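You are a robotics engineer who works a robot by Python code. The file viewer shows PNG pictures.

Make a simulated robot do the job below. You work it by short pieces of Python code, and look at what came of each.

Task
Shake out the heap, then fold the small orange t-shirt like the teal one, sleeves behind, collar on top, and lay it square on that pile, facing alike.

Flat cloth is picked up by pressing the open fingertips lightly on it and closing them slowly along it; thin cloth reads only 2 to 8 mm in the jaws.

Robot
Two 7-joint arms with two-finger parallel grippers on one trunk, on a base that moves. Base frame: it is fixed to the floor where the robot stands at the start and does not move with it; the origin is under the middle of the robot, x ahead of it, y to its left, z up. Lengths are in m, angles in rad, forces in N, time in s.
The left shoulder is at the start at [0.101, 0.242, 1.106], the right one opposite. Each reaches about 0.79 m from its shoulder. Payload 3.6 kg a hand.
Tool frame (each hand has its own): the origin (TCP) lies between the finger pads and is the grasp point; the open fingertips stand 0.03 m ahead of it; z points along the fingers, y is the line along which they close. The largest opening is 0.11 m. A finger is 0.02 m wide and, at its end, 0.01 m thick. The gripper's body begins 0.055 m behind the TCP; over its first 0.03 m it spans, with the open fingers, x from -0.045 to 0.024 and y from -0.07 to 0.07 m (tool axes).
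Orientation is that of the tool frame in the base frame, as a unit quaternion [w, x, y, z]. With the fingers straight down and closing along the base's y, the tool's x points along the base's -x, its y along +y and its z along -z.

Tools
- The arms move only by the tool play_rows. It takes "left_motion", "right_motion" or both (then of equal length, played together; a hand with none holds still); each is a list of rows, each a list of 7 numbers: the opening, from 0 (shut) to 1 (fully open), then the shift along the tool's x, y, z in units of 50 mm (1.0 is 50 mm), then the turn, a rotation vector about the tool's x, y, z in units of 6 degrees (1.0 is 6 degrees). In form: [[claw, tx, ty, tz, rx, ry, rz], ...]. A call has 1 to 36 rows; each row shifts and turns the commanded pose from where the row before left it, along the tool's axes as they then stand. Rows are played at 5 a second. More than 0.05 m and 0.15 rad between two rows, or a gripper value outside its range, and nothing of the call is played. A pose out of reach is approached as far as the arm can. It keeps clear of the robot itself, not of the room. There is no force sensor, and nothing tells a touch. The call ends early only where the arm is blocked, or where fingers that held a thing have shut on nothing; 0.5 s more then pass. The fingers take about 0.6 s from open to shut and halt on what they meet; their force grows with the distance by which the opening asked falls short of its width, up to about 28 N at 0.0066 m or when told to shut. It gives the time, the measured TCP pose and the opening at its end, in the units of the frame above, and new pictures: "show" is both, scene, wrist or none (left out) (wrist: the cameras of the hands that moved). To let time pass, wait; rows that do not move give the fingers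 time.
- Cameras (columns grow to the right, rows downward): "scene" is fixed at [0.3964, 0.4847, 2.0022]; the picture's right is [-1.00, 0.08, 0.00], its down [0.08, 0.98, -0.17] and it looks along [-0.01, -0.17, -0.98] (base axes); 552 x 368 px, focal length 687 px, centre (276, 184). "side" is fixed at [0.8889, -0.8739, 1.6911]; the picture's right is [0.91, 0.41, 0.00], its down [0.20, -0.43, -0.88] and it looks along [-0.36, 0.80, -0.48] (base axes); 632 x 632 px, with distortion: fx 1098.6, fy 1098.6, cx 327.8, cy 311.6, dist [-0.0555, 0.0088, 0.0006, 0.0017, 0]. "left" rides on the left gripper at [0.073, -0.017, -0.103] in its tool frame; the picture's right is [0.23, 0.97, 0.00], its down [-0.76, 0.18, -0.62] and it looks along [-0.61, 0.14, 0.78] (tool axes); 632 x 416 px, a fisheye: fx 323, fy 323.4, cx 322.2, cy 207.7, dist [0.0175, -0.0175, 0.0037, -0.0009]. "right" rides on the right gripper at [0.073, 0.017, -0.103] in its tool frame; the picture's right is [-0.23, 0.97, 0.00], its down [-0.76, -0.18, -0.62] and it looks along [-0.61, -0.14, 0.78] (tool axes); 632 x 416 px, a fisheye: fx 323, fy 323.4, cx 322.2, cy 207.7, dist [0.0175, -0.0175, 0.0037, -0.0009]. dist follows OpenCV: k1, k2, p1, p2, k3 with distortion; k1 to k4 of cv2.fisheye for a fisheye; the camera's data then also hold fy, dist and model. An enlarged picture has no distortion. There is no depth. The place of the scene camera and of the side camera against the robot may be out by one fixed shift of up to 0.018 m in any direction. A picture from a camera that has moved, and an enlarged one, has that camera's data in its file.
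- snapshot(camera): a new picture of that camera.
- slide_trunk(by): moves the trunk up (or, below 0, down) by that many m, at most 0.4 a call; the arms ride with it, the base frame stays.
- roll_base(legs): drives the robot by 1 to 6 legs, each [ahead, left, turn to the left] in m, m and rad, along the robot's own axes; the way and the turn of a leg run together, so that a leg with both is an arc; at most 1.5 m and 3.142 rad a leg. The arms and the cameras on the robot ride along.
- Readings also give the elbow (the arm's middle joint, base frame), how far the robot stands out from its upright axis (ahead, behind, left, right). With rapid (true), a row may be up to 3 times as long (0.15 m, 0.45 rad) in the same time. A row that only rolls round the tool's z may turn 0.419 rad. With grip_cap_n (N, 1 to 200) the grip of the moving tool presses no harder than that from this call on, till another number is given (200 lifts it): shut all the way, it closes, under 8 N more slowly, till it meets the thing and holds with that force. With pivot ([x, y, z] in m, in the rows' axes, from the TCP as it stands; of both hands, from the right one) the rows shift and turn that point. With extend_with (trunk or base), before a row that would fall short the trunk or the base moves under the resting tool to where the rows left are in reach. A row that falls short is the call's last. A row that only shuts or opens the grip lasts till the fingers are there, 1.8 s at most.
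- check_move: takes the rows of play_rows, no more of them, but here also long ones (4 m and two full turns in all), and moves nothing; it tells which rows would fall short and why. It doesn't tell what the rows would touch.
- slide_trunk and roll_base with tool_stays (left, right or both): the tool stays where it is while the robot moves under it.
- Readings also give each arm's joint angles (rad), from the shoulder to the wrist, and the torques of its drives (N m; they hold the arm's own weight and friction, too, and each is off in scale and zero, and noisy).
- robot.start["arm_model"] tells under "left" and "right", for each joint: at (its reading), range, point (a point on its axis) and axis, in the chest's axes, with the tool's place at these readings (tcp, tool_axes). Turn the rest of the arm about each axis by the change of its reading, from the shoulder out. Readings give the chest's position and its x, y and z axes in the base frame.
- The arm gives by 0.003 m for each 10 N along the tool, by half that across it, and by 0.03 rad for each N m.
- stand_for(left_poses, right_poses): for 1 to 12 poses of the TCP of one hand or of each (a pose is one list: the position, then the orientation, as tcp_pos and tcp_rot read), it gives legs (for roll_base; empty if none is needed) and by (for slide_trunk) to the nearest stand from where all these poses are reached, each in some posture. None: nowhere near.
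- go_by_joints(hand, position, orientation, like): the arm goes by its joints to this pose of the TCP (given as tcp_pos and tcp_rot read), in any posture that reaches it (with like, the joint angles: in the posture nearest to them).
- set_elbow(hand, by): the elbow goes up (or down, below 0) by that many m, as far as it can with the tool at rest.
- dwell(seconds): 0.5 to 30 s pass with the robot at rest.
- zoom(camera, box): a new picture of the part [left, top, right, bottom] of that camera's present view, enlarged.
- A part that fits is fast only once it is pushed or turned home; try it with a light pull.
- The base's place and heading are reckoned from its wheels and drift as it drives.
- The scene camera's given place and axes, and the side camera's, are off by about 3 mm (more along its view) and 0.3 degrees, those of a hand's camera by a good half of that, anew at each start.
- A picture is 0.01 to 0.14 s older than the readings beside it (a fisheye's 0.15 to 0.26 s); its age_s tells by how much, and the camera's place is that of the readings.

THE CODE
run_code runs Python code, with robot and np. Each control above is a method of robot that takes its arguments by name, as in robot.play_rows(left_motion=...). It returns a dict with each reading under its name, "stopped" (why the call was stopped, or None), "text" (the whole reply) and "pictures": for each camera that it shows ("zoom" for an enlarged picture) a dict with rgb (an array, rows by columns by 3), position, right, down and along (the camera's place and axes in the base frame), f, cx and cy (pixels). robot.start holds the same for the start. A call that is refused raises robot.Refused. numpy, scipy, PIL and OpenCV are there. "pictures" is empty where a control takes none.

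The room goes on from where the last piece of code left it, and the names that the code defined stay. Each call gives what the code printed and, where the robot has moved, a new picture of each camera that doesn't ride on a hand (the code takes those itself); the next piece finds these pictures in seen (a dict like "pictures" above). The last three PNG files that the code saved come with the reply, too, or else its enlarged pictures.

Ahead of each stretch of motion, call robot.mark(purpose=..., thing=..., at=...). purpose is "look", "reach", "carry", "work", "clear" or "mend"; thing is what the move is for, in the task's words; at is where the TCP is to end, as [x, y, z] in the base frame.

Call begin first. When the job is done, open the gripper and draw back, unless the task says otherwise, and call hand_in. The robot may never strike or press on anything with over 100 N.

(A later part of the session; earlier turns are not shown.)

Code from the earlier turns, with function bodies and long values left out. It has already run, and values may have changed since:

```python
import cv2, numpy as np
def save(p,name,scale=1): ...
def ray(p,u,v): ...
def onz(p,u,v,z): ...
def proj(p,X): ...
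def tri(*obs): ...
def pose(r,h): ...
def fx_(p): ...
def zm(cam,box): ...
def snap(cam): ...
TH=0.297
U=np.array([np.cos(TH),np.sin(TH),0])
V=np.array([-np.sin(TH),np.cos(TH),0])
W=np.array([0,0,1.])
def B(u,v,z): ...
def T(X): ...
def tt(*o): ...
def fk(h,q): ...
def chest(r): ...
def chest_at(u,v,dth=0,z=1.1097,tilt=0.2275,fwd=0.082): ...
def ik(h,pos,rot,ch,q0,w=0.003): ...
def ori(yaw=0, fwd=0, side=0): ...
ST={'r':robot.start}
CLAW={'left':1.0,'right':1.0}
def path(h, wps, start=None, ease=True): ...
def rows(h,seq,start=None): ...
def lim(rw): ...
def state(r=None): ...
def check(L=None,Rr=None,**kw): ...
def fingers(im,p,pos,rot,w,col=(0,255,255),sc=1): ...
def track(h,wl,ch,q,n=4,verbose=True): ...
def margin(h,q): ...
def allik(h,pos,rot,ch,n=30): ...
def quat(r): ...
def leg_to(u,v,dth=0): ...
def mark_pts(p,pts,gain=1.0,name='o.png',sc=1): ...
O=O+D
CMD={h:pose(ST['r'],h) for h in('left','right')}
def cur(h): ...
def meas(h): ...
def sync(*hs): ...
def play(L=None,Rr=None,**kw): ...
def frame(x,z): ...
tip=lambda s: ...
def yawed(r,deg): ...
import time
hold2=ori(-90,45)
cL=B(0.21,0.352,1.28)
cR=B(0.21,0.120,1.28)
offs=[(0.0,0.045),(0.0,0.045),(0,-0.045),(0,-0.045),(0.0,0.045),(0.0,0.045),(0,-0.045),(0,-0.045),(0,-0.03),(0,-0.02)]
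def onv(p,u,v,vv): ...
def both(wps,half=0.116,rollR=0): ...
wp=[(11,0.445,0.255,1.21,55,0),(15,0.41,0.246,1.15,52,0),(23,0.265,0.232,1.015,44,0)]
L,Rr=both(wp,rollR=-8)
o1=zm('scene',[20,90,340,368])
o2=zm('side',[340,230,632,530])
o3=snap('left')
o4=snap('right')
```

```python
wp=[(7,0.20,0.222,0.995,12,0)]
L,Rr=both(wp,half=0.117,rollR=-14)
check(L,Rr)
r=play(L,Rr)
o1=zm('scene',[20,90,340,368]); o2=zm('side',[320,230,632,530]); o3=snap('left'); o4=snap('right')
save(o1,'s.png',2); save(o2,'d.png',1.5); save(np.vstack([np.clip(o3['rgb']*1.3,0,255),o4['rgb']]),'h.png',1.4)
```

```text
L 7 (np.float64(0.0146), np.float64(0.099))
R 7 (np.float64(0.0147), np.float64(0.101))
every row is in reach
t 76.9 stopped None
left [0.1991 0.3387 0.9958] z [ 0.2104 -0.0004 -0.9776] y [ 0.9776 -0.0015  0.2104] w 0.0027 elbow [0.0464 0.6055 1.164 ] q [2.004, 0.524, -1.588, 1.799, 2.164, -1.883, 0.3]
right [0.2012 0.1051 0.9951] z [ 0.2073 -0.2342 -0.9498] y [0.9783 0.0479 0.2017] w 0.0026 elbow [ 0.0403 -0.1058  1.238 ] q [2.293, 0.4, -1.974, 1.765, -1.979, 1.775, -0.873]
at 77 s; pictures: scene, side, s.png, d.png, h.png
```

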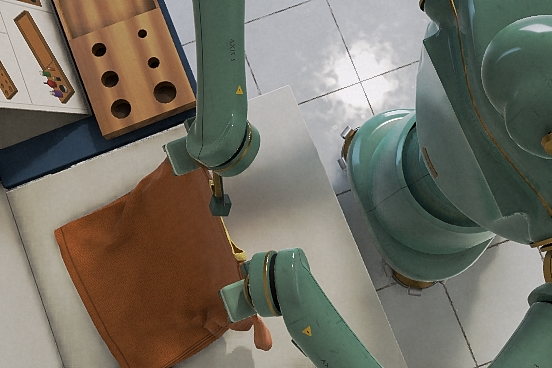

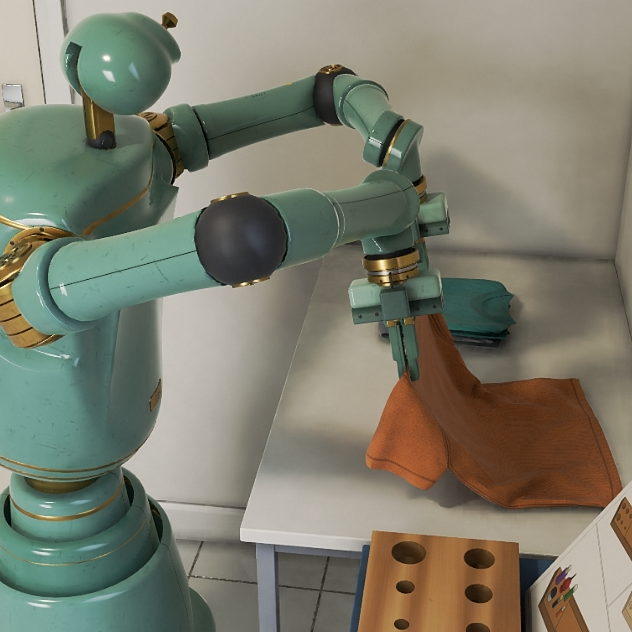

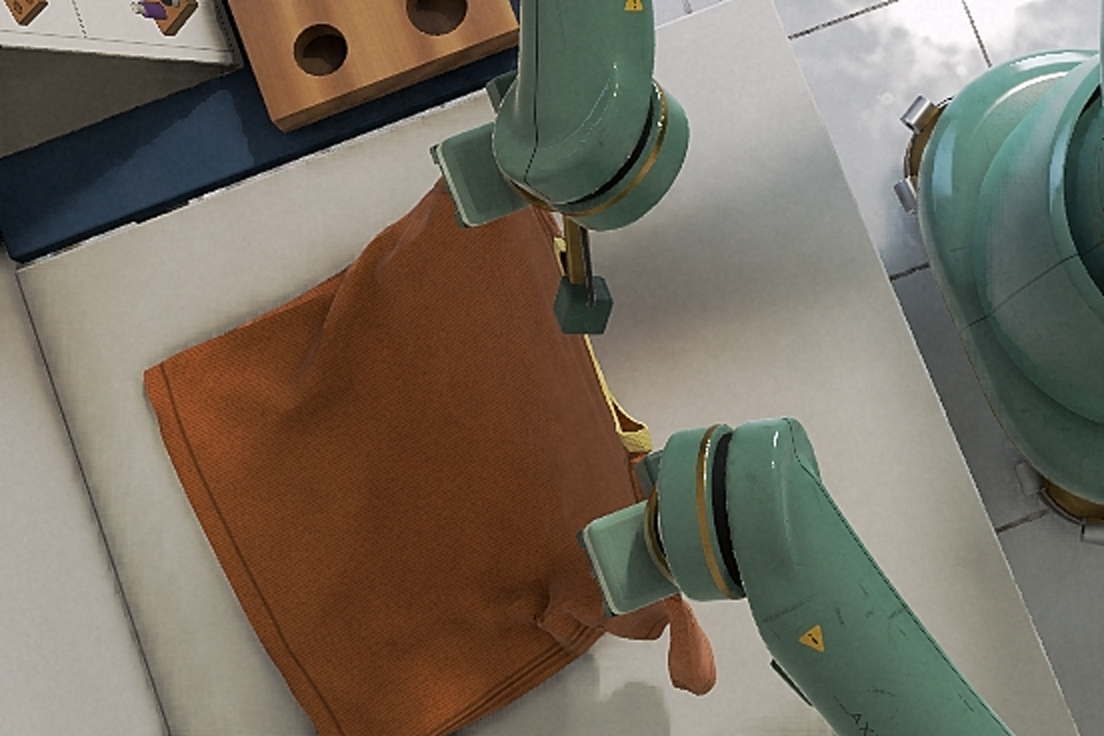

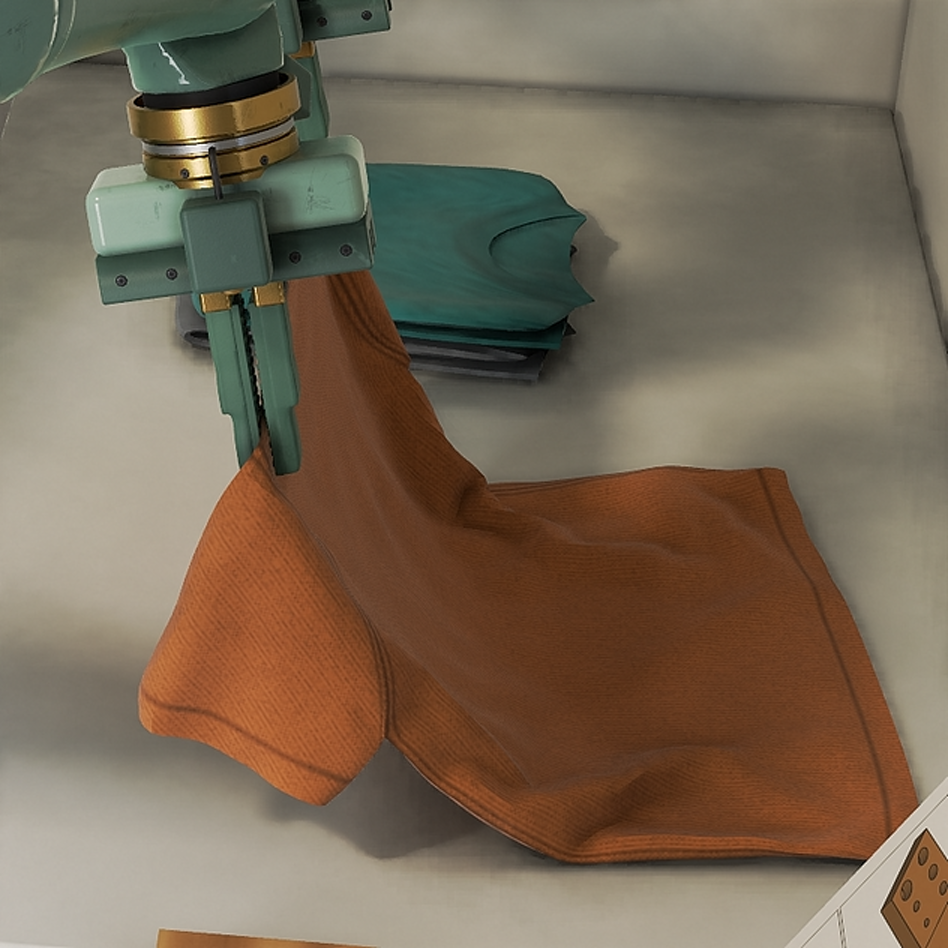

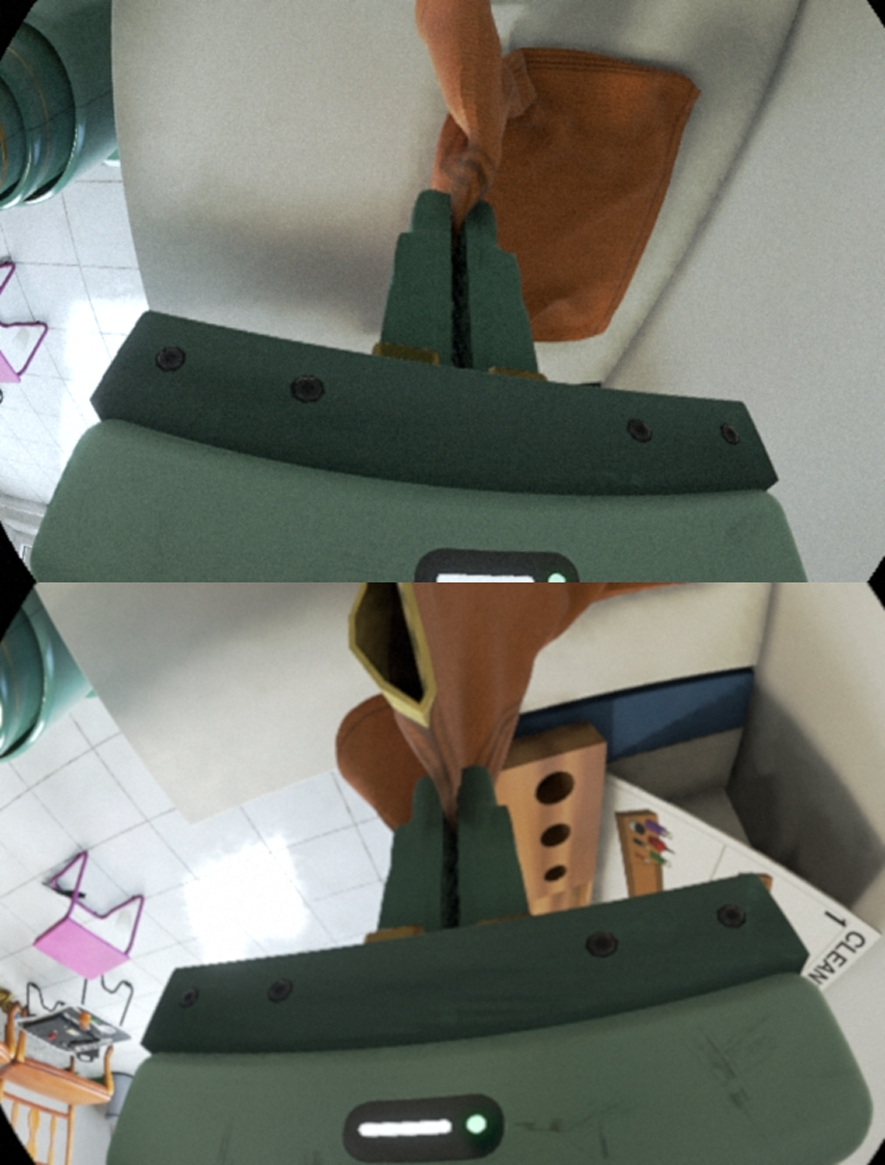

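```python
print('R cuff top',tt((o2,140/1.5,705/1.5),(o4,345/1.4,(725-582)/1.4)))
for vv in (0.06,0.08,0.10): print(onv(o2,325/1.5,803/1.5,vv),onv(o2,385/1.5,738/1.5,vv))
print('hem R',T(onz(o1,144/2,374/2,0.785)),'hem L',T(onz(o3,699/1.4,92/1.4,0.785)))
print('L sleeve', [T(onz(o1,700/2,690/2,z)) for z in (0.88,0.92)])
```

```text
R cuff top (array([0.1613, 0.0728, 0.8548]), [0.0096, 0.0096])
[0.2324 0.06   0.8216] [0.2559 0.06   0.8578]
[0.2321 0.08   0.8062] [0.2561 0.08   0.8431]
[0.2318 0.1    0.7909] [0.2562 0.1    0.8284]
hem R [0.4959 0.0993 0.785 ] hem L [0.4579 0.3923 0.785 ]
L sleeve [array([0.22  , 0.4255, 0.88  ]), array([0.2185, 0.4234, 0.92  ])]
at 77 s; pictures: none, as the robot has not moved
```

```python
L=path('left',[(3,B(0.19,0.322,0.99),ori(-90,12),0),(10,B(0.125,0.362,0.905),ori(-90,20),0),(15,B(0.075,0.352,0.845),ori(-90,32),0),(18,B(0.05,0.348,0.828),ori(-90,35),0)])
Rr=path('right',[(3,B(0.19,0.088,0.978),ori(-90,12,-14),0),(10,B(0.125,0.135,0.875),ori(-90,20,-12),0),(15,B(0.075,0.122,0.837),ori(-90,32,-8),0),(18,B(0.05,0.115,0.829),ori(-90,35,-6),0)])
print([round(float(np.linalg.norm(tip(a_)-tip(b_))),3) for a_,b_ in zip(L,Rr)])
check(L,Rr)
r=play(L,Rr)
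o1=zm('scene',[40,90,400,368]); o2=zm('side',[260,270,632,560]); o3=snap('left'); o4=snap('right')
save(o1,'s.png',2); save(o2,'d.png',1.5); save(np.vstack([np.clip(o3['rgb']*1.3,0,255),o4['rgb']]),'h.png',1.4)
```

```text
[0.24, 0.24, 0.24, 0.24, 0.239, 0.238, 0.237, 0.236, 0.234, 0.234, 0.233, 0.233, 0.233, 0.233, 0.233, 0.234, 0.235, 0.235]
L 18 (np.float64(0.0202), np.float64(0.042))
R 18 (np.float64(0.0227), np.float64(0.044))
every row is in reach
t 82.0 stopped None
left [0.0486 0.348  0.8289] z [ 0.5756  0.001  -0.8177] y [ 0.8177 -0.0009  0.5756] w 0.0027 elbow [0.045  0.61   1.0451] q [1.628, 0.534, -1.986, 2.513, 1.25, -2.1, 1.201]
right [0.0522 0.115  0.8282] z [ 0.575  -0.0882 -0.8134] y [0.8182 0.0575 0.5721] w 0.0026 elbow [ 0.0742 -0.0219  1.19  ] q [2.145, 0.105, -2.414, 2.473, -2.855, 1.635, 0.478]
at 82 s; pictures: scene, side, s.png, d.png, h.png
```

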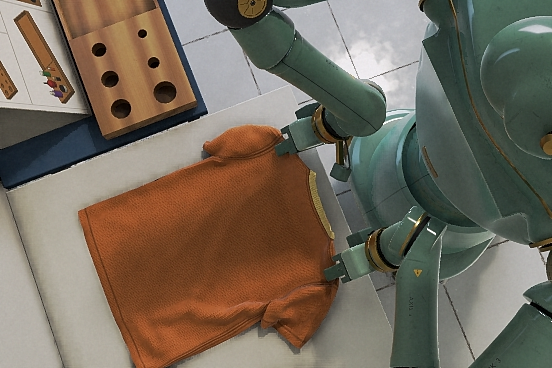

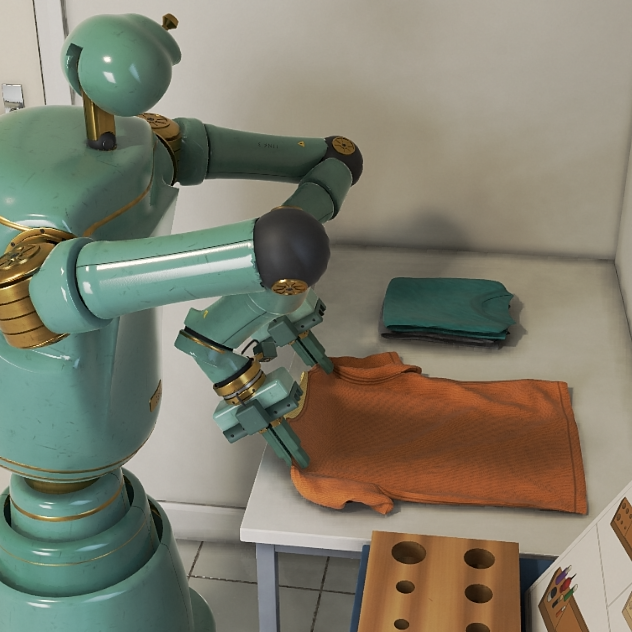

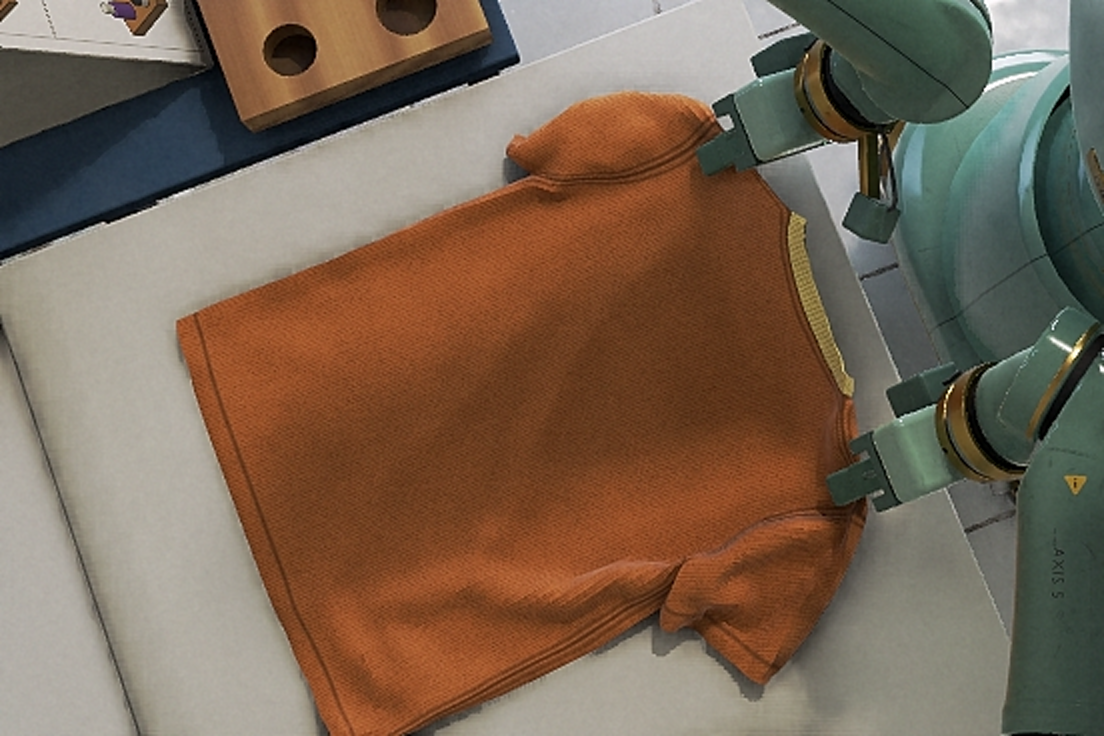

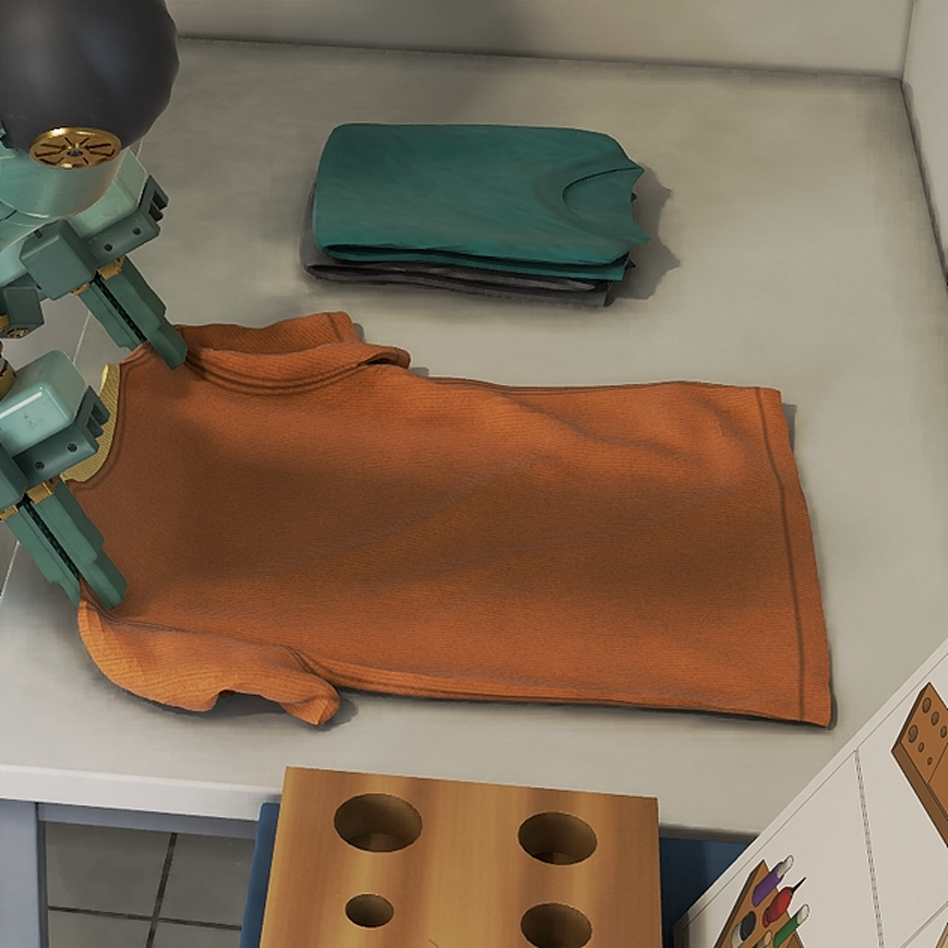

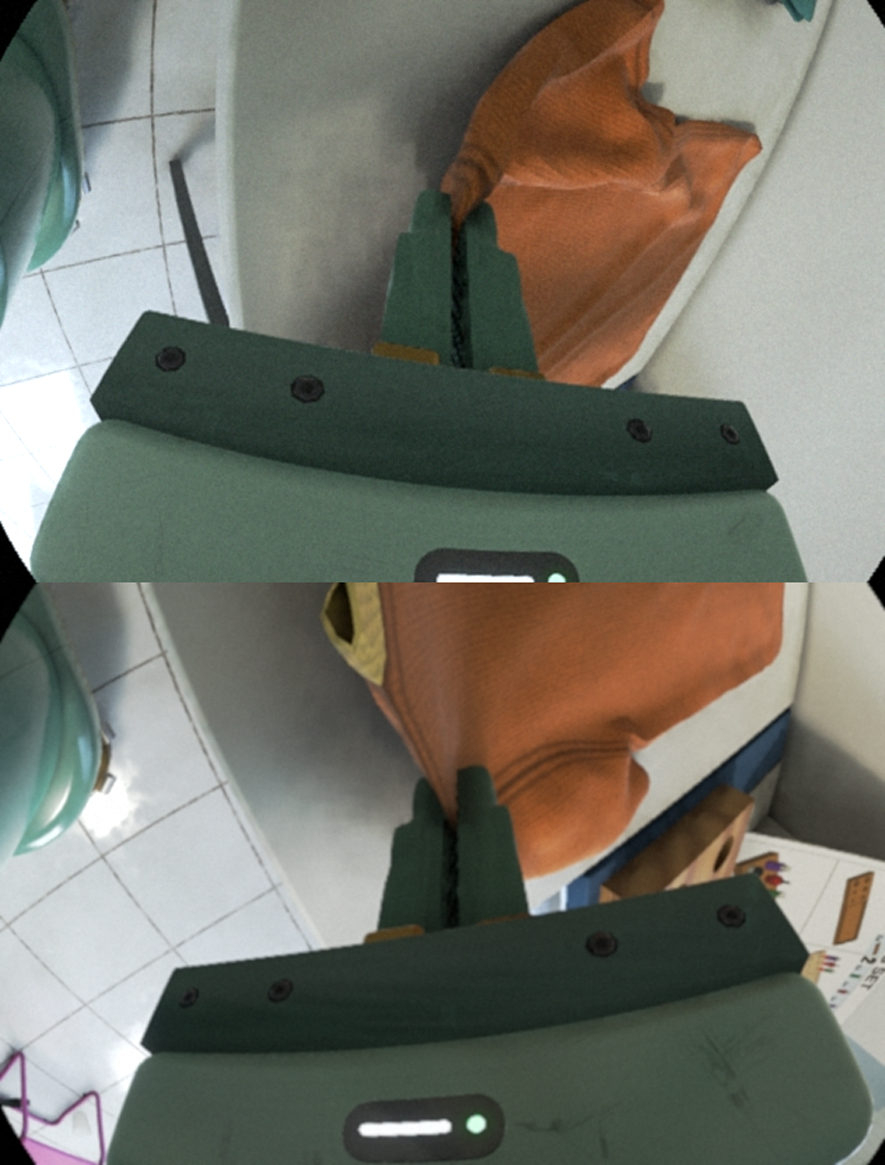

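```python
L=path('left',[(3,B(0.048,0.348,0.830),ori(-90,34),0.3),(7,B(0.018,0.352,0.868),ori(-90,20),0.35),(15,B(0.10,0.47,0.98),ori(-50,5),0.45)])
Rr=path('right',[(3,B(0.048,0.115,0.831),ori(-90,34,-6),0.3),(7,B(0.018,0.112,0.868),ori(-90,20,-3),0.35),(15,B(0.06,0.02,0.98),ori(-50,5),0.45)])
check(L,Rr)
robot.mark(purpose='clear',thing='orange t-shirt',at=[float(x) for x in Rr[-1][0]])
r=play(L,Rr)
o1=zm('scene',[40,90,400,368]); o2=zm('side',[260,270,632,560]); o3=snap('left'); o4=snap('right')
save(o1,'s.png',2); save(o2,'d.png',1.5); save(np.vstack([np.clip(o3['rgb']*1.3,0,255),o4['rgb']]),'h.png',1.4)
```

```text
L 15 (np.float64(0.0321), np.float64(0.108))
R 15 (np.float64(0.0262), np.float64(0.107))
left hand would fall short: row 4, 5, 6, 7, 8, 9 (row 4: joint 4 at its end (1 is at the shoulder); short by 0.007 m and 0.052 rad; another posture of the arm reaches the last pose; with extend_with the robot looks for a place from which the rows are in reach)
right hand would fall short: row 6, 7, 8, 9, 10, 11, 12, 13, 14 (row 6: joint 4 at its end (1 is at the shoulder); short by 0.016 m and 0.052 rad; another posture of the arm reaches the last pose; with extend_with the robot looks for a place from which the rows are in reach)
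t 83.6 stopped None
left [0.0471 0.3474 0.8304] z [ 0.5508  0.0023 -0.8346] y [ 0.8346 -0.0014  0.5508] w 0.0328 elbow [0.0449 0.6102 1.049 ] q [1.639, 0.538, -1.97, 2.51, 1.281, -2.075, 1.178]
right [0.0442 0.1148 0.835 ] z [ 0.5062 -0.0821 -0.8585] y [0.8624 0.051  0.5037] w 0.0326 elbow [ 0.0708 -0.0427  1.1948] q [2.161, 0.173, -2.361, 2.487, -2.747, 1.56, 0.419]
at 84 s; pictures: scene, side, s.png, d.png, h.png
```

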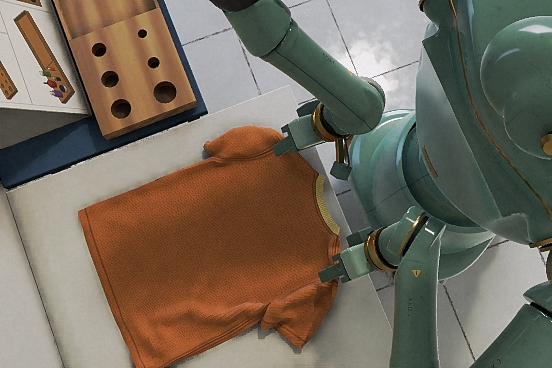

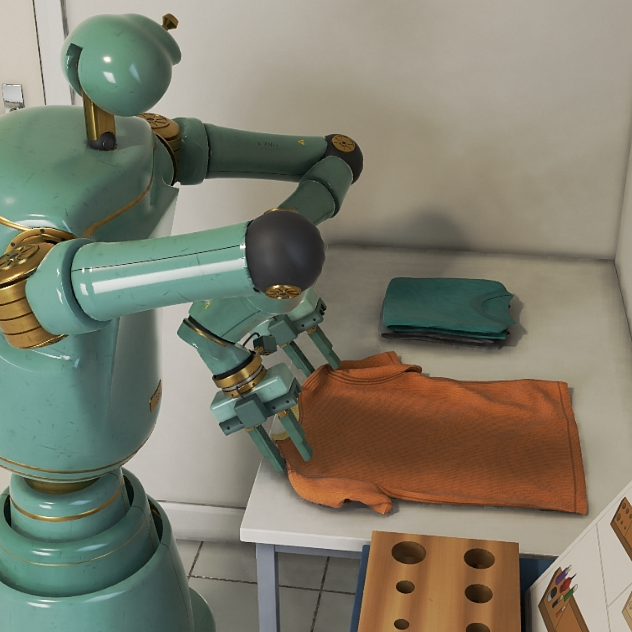

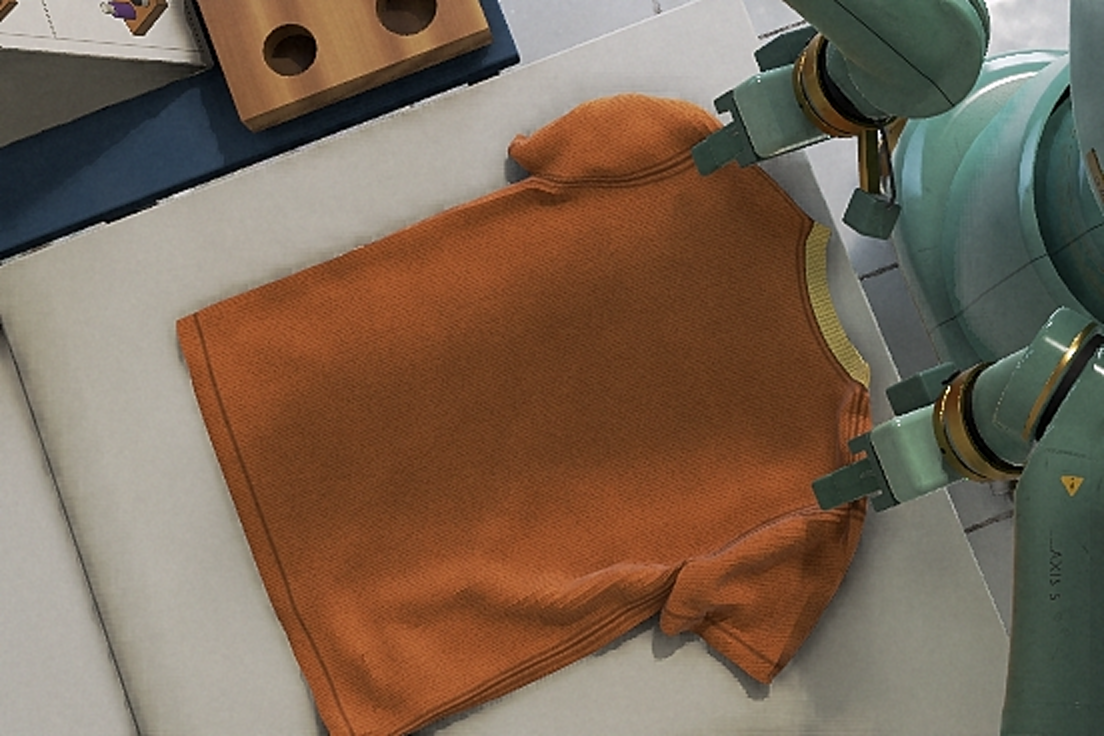

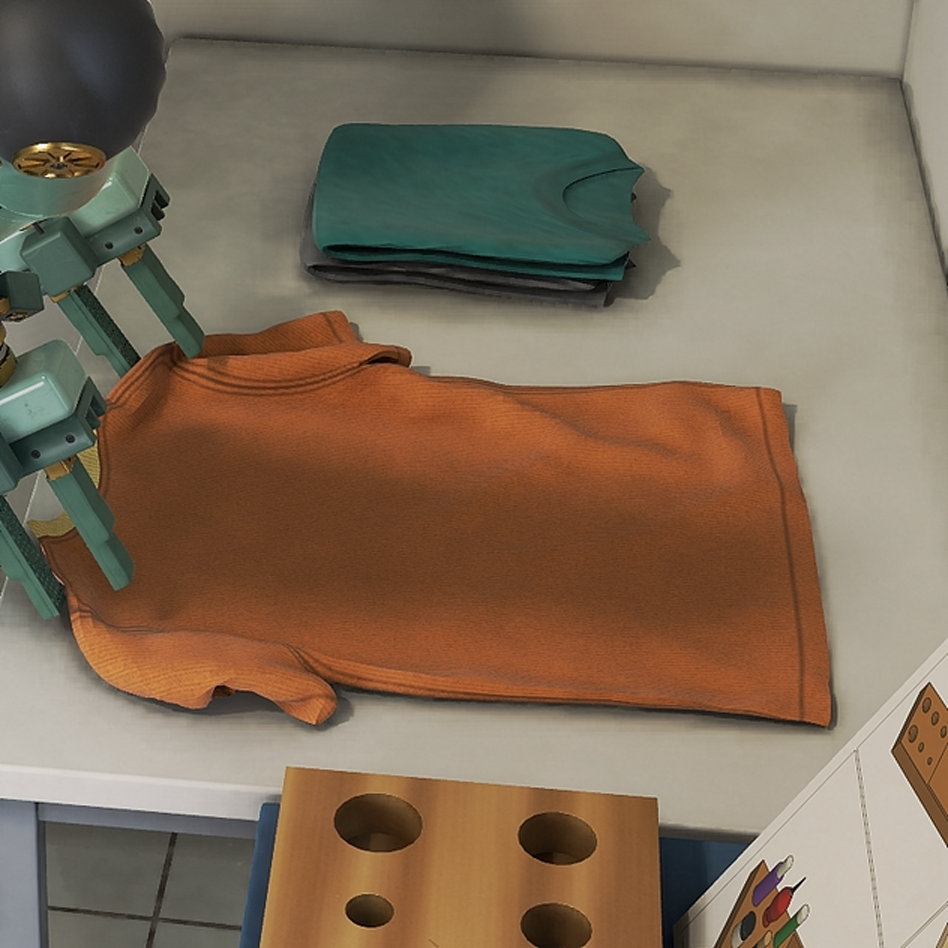

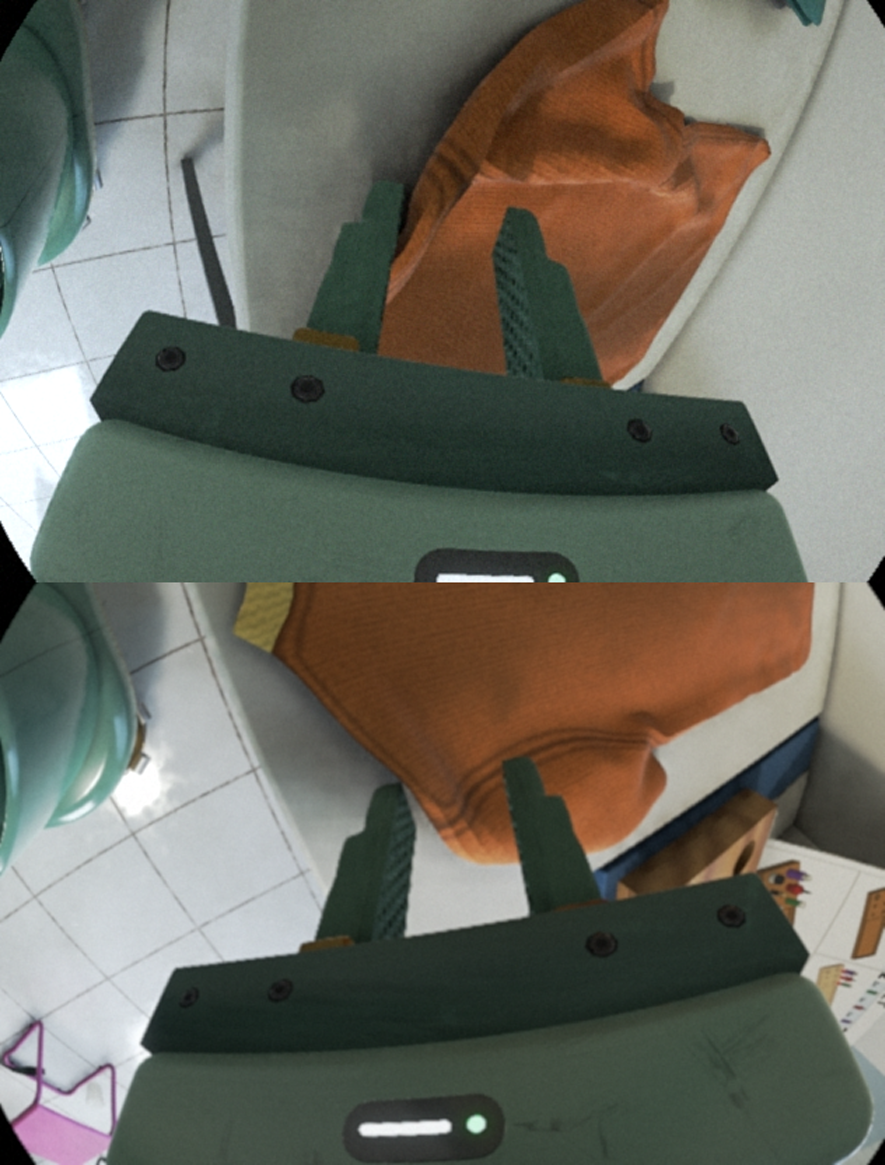

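```python
print(ST['r']['text'][:600])
sync(); CLAW['left']=0.3; CLAW['right']=0.3
def ortho(p,z=0.786,ur=(-0.02,0.56),vr=(-0.02,0.52),res=0.0006,grid=True,gain=1.0):
    us=np.arange(ur[1],ur[0],-res); vs=np.arange(vr[1],vr[0],-res)
    uu,vv=np.meshgrid(us,vs,indexing='ij')
    X=O+uu.reshape(-1,1)*U+vv.reshape(-1,1)*V+z*W
    px=proj(p,X).reshape(len(us),len(vs),2).astype(np.float32)
    im=cv2.remap(np.clip(p['rgb']*gain,0,255).astype(np.uint8),px[...,0],px[...,1],cv2.INTER_CUBIC)
    if grid:
        ov=im.copy()
        for u in np.arange(np.ceil(ur[0]/0.05)*0.05,ur[1],0.05):
            y=int(round((ur[1]-u)/res)); cv2.line(ov,(0,y),(im.shape[1],y),(0,255,255),1); cv2.putText(im,'%.2f'%u,(2,y-3),0,0.45,(0,0,255),1); cv2.putText(ov,'%.2f'%u,(2,y-3),0,0.45,(0,0,255),1)
        for v in np.arange(np.ceil(vr[0]/0.05)*0.05,vr[1],0.05):
            x=int(round((vr[1]-v)/res)); cv2.line(ov,(x,0),(x,im.shape[0]),(0,255,255),1); cv2.putText(im,'%.2f'%v,(x+2,14),0,0.45,(0,0,255),1); cv2.putText(ov,'%.2f'%v,(x+2,14),0,0.45,(0,0,255),1)
        im=cv2.addWeighted(im,0.7,ov,0.3,0)
    return im
save(ortho(o1),'a.png'); save(ortho(o2),'b.png')
save(zm('side',[280,440,420,540]),'c.png')
```

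```text
time: 83.6
left_tcp_pos: [0.2711, 0.4523, 0.8304]
left_tcp_rot: [0.17, 0.57, 0.77, 0.232]
left_gripper_width: 0.0328
left_joint angles: [1.639, 0.538, -1.97, 2.51, 1.281, -2.075, 1.178]
left_joint torques: [10.47, -0.31, 5.72, 2.85, -0.38, -0.44, 0.09]
left_elbow: [0.1921, 0.703, 1.049]
left hand out of reach, approached as far as the arm can: row 4 (row 4: joint 4 at its end (1 is at the shoulder); short by 0.007 m and 0.052 rad)
right_tcp_pos: [0.3364, 0.2291, 0.835]
right_tcp_rot: [0.193, 0.562, 0.783, 0.183]
right_gripper_width: 0.0326
right_joint angles: [2.161, 0.173, -2.361, 2.487, -2.7
at 84 s; pictures: a.png, b.png, c.png
```

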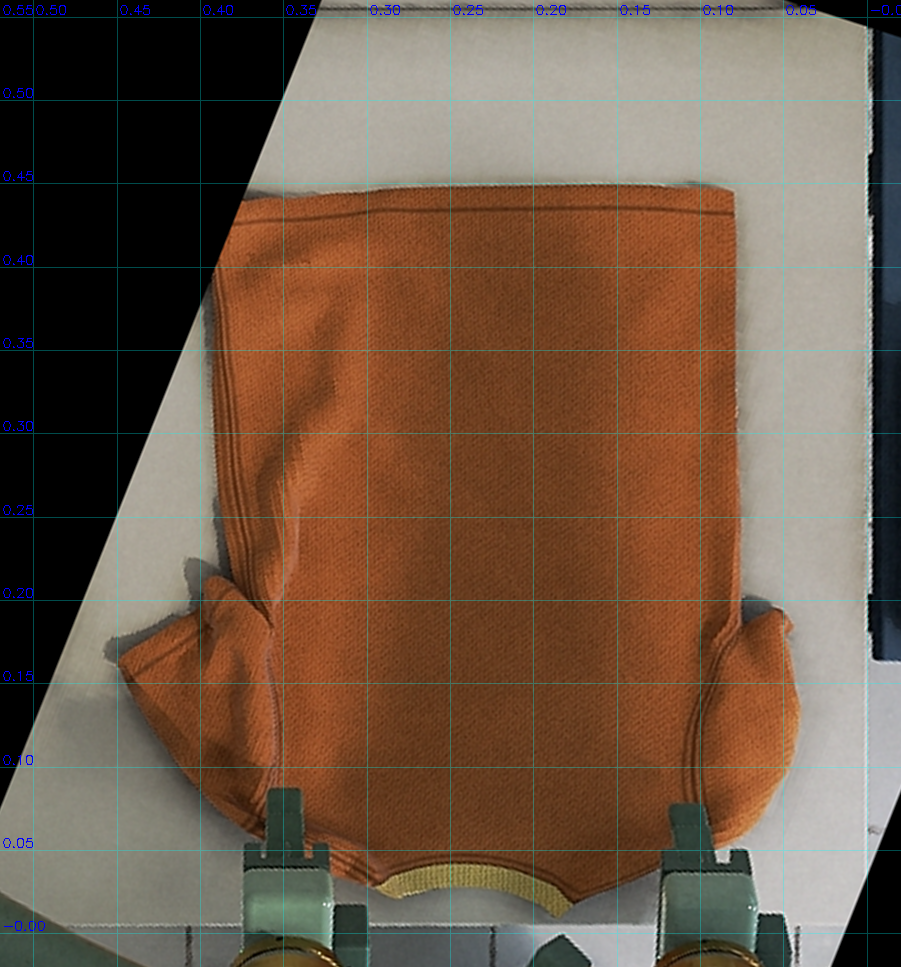

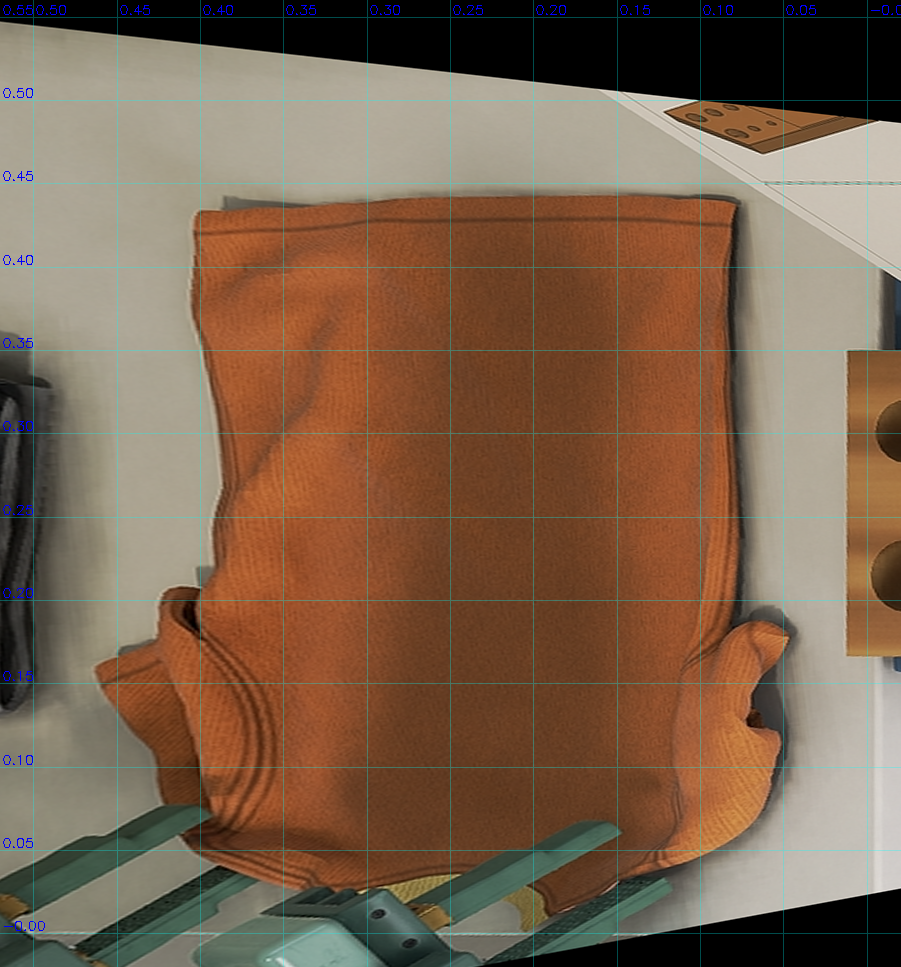

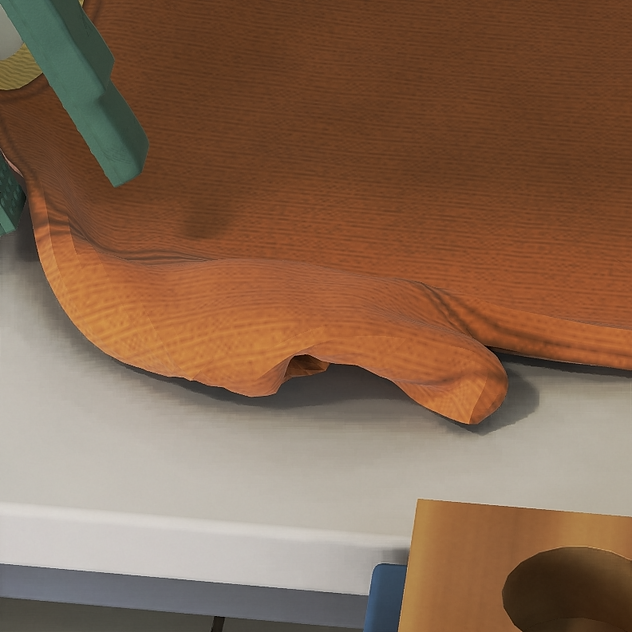

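```python
def play(L=None,Rr=None,force=False,**kw):
    a={}
    if L: a['left_motion']=rows('left',L)
    if Rr: a['right_motion']=rows('right',Rr)
    t=robot.check_move(**a)['text']
    if 'every row is in reach' not in t and not force:
        print('NOT PLAYED:',t); raise RuntimeError('short')
    r=robot.play_rows(**a,**kw); ST['r']=r
    for h,s in(('left',L),('right',Rr)):
        if s: CLAW[h]=s[-1][2]; CMD[h]=(s[-1][0],s[-1][1])
    if r['stopped'] or 'out of reach' in r['text']:
        print('!!',r['stopped'],[l for l in r['text'].split('\n') if 'reach' in l]); sync()
    state(r); return r
def arm_pts(h,q,ch):
    a,b,pts=fk(h,q); cp,cr=ch
    cam=a+b.apply([0.073,-0.017 if h=='left' else 0.017,-0.103])
    return T(cr.apply(np.vstack([pts[1],pts[3],pts[5],a-b.apply([0,0,0.06]),cam]))+cp)
def segd(p,q,r,s):
    t=np.linspace(0,1,15)[:,None]; A_=p+(q-p)*t; B_=r+(s-r)*t
    return np.linalg.norm(A_[:,None]-B_[None],axis=2).min()
def armgap(ql,qr,ch):
    a_=arm_pts('left',ql,ch); b_=arm_pts('right',qr,ch)
    sa=[(a_[0],a_[1]),(a_[1],a_[2]),(a_[2],a_[3]),(a_[4],a_[4])]; sb=[(b_[0],b_[1]),(b_[1],b_[2]),(b_[2],b_[3]),(b_[4],b_[4])]
    return min(segd(*x,*y) for x in sa for y in sb)
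ch=chest_at(-0.27,0.24)
ql=np.array(ST['r']['left_joint angles']); qr=np.array(ST['r']['right_joint angles'])
ql=np.array([1.5,0.3,-1.6,1.8,1.7,-1.9,1.0]); qr=np.array([1.7,0.3,-1.6,1.5,-2.3,1.5,-1.8])
for nm,pl_,pr_ in [('R grasp',(B(0.10,0.05,0.812),ori(0,10,8)),(B(0.41,0.085,0.812),ori(-5,28,8))),
  ('R end',(B(0.10,0.24,0.825),ori(0,10,-35)),(B(0.41,0.2,0.825),ori(-5,28,-25))),
  ('L grasp',(B(0.41,0.385,0.812),ori(0,28,-8)),(B(0.14,0.43,0.812),ori(0,10,-8))),
  ('L end',(B(0.41,0.275,0.825),ori(0,28,25)),(B(0.14,0.21,0.825),ori(0,10,35)))]:
    ql,e1,e2,el=ik('left',*pl_,ch,ql); qr,e3,e4,er=ik('right',*pr_,ch,qr)
    print(nm,np.round(ql,2),round(e1+e2*.2,4),np.round(el,2),np.round(qr,2),round(e3+.2*e4,4),np.round(er,2),'gap',round(armgap(ql,qr,ch),3))
```

```text
R grasp [ 1.38 -0.38 -1.57  1.35  1.74 -2.15  2.43] 0.0263 [0.09 0.34 0.99] [ 1.61  0.5  -1.68  1.32 -2.32  1.09 -2.32] 0.0001 [ 0.11 -0.13  1.05] gap 0.16
R end [ 0.95  0.56 -1.21  2.3   1.23 -1.52  2.  ] 0.0002 [0.02 0.62 0.9 ] [ 1.72 -0.15 -2.    0.8  -2.45  1.55 -2.49] 0.0002 [0.13 0.07 1.07] gap 0.211
L grasp [ 1.3   0.44 -1.15  1.31  1.23 -1.4   1.24] 0.0002 [0.09 0.59 0.98] [ 1.43 -0.38 -1.58  1.24 -2.8   2.05 -2.24] 0.0265 [0.09 0.14 1.01] gap 0.116
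L end [ 1.45 -0.14 -1.36  0.78  1.08 -1.83  1.4 ] 0.0001 [0.12 0.41 1.01] [ 0.9   0.61 -1.05  2.21 -2.66  1.5  -2.22] 0.0002 [ 0.01 -0.16  0.9 ] gap 0.178
at 84 s; pictures: none, as the robot has not moved
```

```python
sc=snap('scene')
print('base outline',[np.round(T(onz(sc,u,v,z))[:2],3) for u,v,z in [(341,135,0.08),(340,165,0.08),(350,185,0.2),(365,235,0.2),(397,284,0.08)]])
L=path('left',[(4,B(0.047,0.345,0.865),ori(-88,16),0.35),(11,B(0.06,0.22,0.89),ori(-42,6),0.45),(18,B(0.04,0.10,0.88),ori(0,8,0),0.5)])
Rr=path('right',[(4,B(0.055,0.113,0.87),ori(-86,18,-3),0.35),(11,B(0.21,0.11,0.895),ori(-45,22),0.45),(18,B(0.35,0.12,0.88),ori(-3,28,5),0.45)])
check(L,Rr)
```

```text
base outline [array([-0.176, -0.013]), array([-0.14 ,  0.067]), array([-0.124,  0.146]), array([-0.109,  0.284]), array([-0.157,  0.437])]
L 18 (np.float64(0.0237), np.float64(0.122))
R 18 (np.float64(0.0281), np.float64(0.118))
every row is in reach
at 84 s; pictures: scene, side
```

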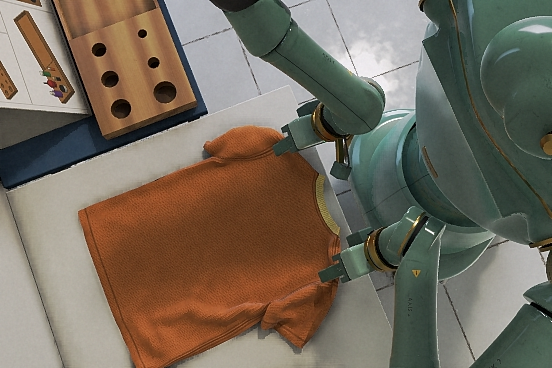

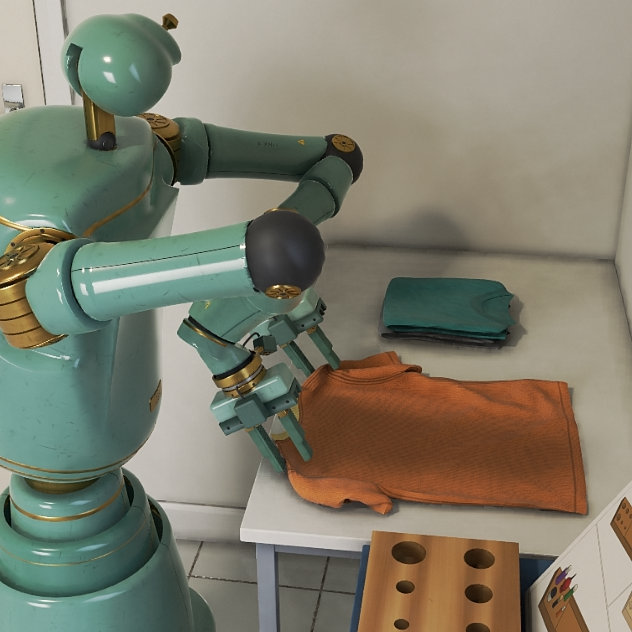

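```python
robot.mark(purpose='reach',thing='orange t-shirt, right sleeve and hem corner',at=[float(x) for x in B(0.41,0.085,0.812)])
r=play(L,Rr)
preL=snap('left'); preR=snap('right')
r=robot.roll_base(legs=[leg_to(-0.27,0.205,ST['r']['robot x, y, heading'][2]-TH)]); ST['r']=r; sync(); state()
x,y,th=r['robot x, y, heading']; print(T([x,y,0]),th,r['stands out'])
o3=snap('left'); o4=snap('right')
save(np.clip(o3['rgb']*1.2,0,255),'l.png',2); save(o4,'r.png',2)
```

```text
t 87.8 stopped None
left [0.0399 0.0999 0.8802] z [ 0.141  -0.0012 -0.99  ] y [ 0.0033  1.     -0.0007] w 0.0537 elbow [0.0635 0.3734 1.1469] q [1.96, -0.236, -1.812, 1.669, 2.033, -1.578, 2.36]
right [0.35   0.1191 0.8809] z [ 0.4721  0.0738 -0.8785] y [0.0518 0.9924 0.1112] w 0.0506 elbow [ 0.0715 -0.0786  1.169 ] q [2.061, 0.298, -2.217, 1.353, -1.868, 0.897, -2.135]
t 89.4 stopped None
left [0.0994 0.0733 0.8804] z [ 0.141  -0.0013 -0.99  ] y [ 0.0053  1.     -0.0006] w 0.0537 elbow [0.1233 0.3467 1.147 ] q [1.96, -0.234, -1.812, 1.67, 2.033, -1.578, 2.358]
right [0.4096 0.0921 0.8816] z [ 0.4739  0.073  -0.8776] y [0.0536 0.9923 0.1115] w 0.0506 elbow [ 0.131  -0.1064  1.169 ] q [2.061, 0.3, -2.217, 1.353, -1.869, 0.895, -2.131]
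[-0.2692  0.201   0.    ] 0.302 [0.7, 0.31, 0.31, 0.39]
at 89 s; pictures: scene, side, l.png, r.png
```

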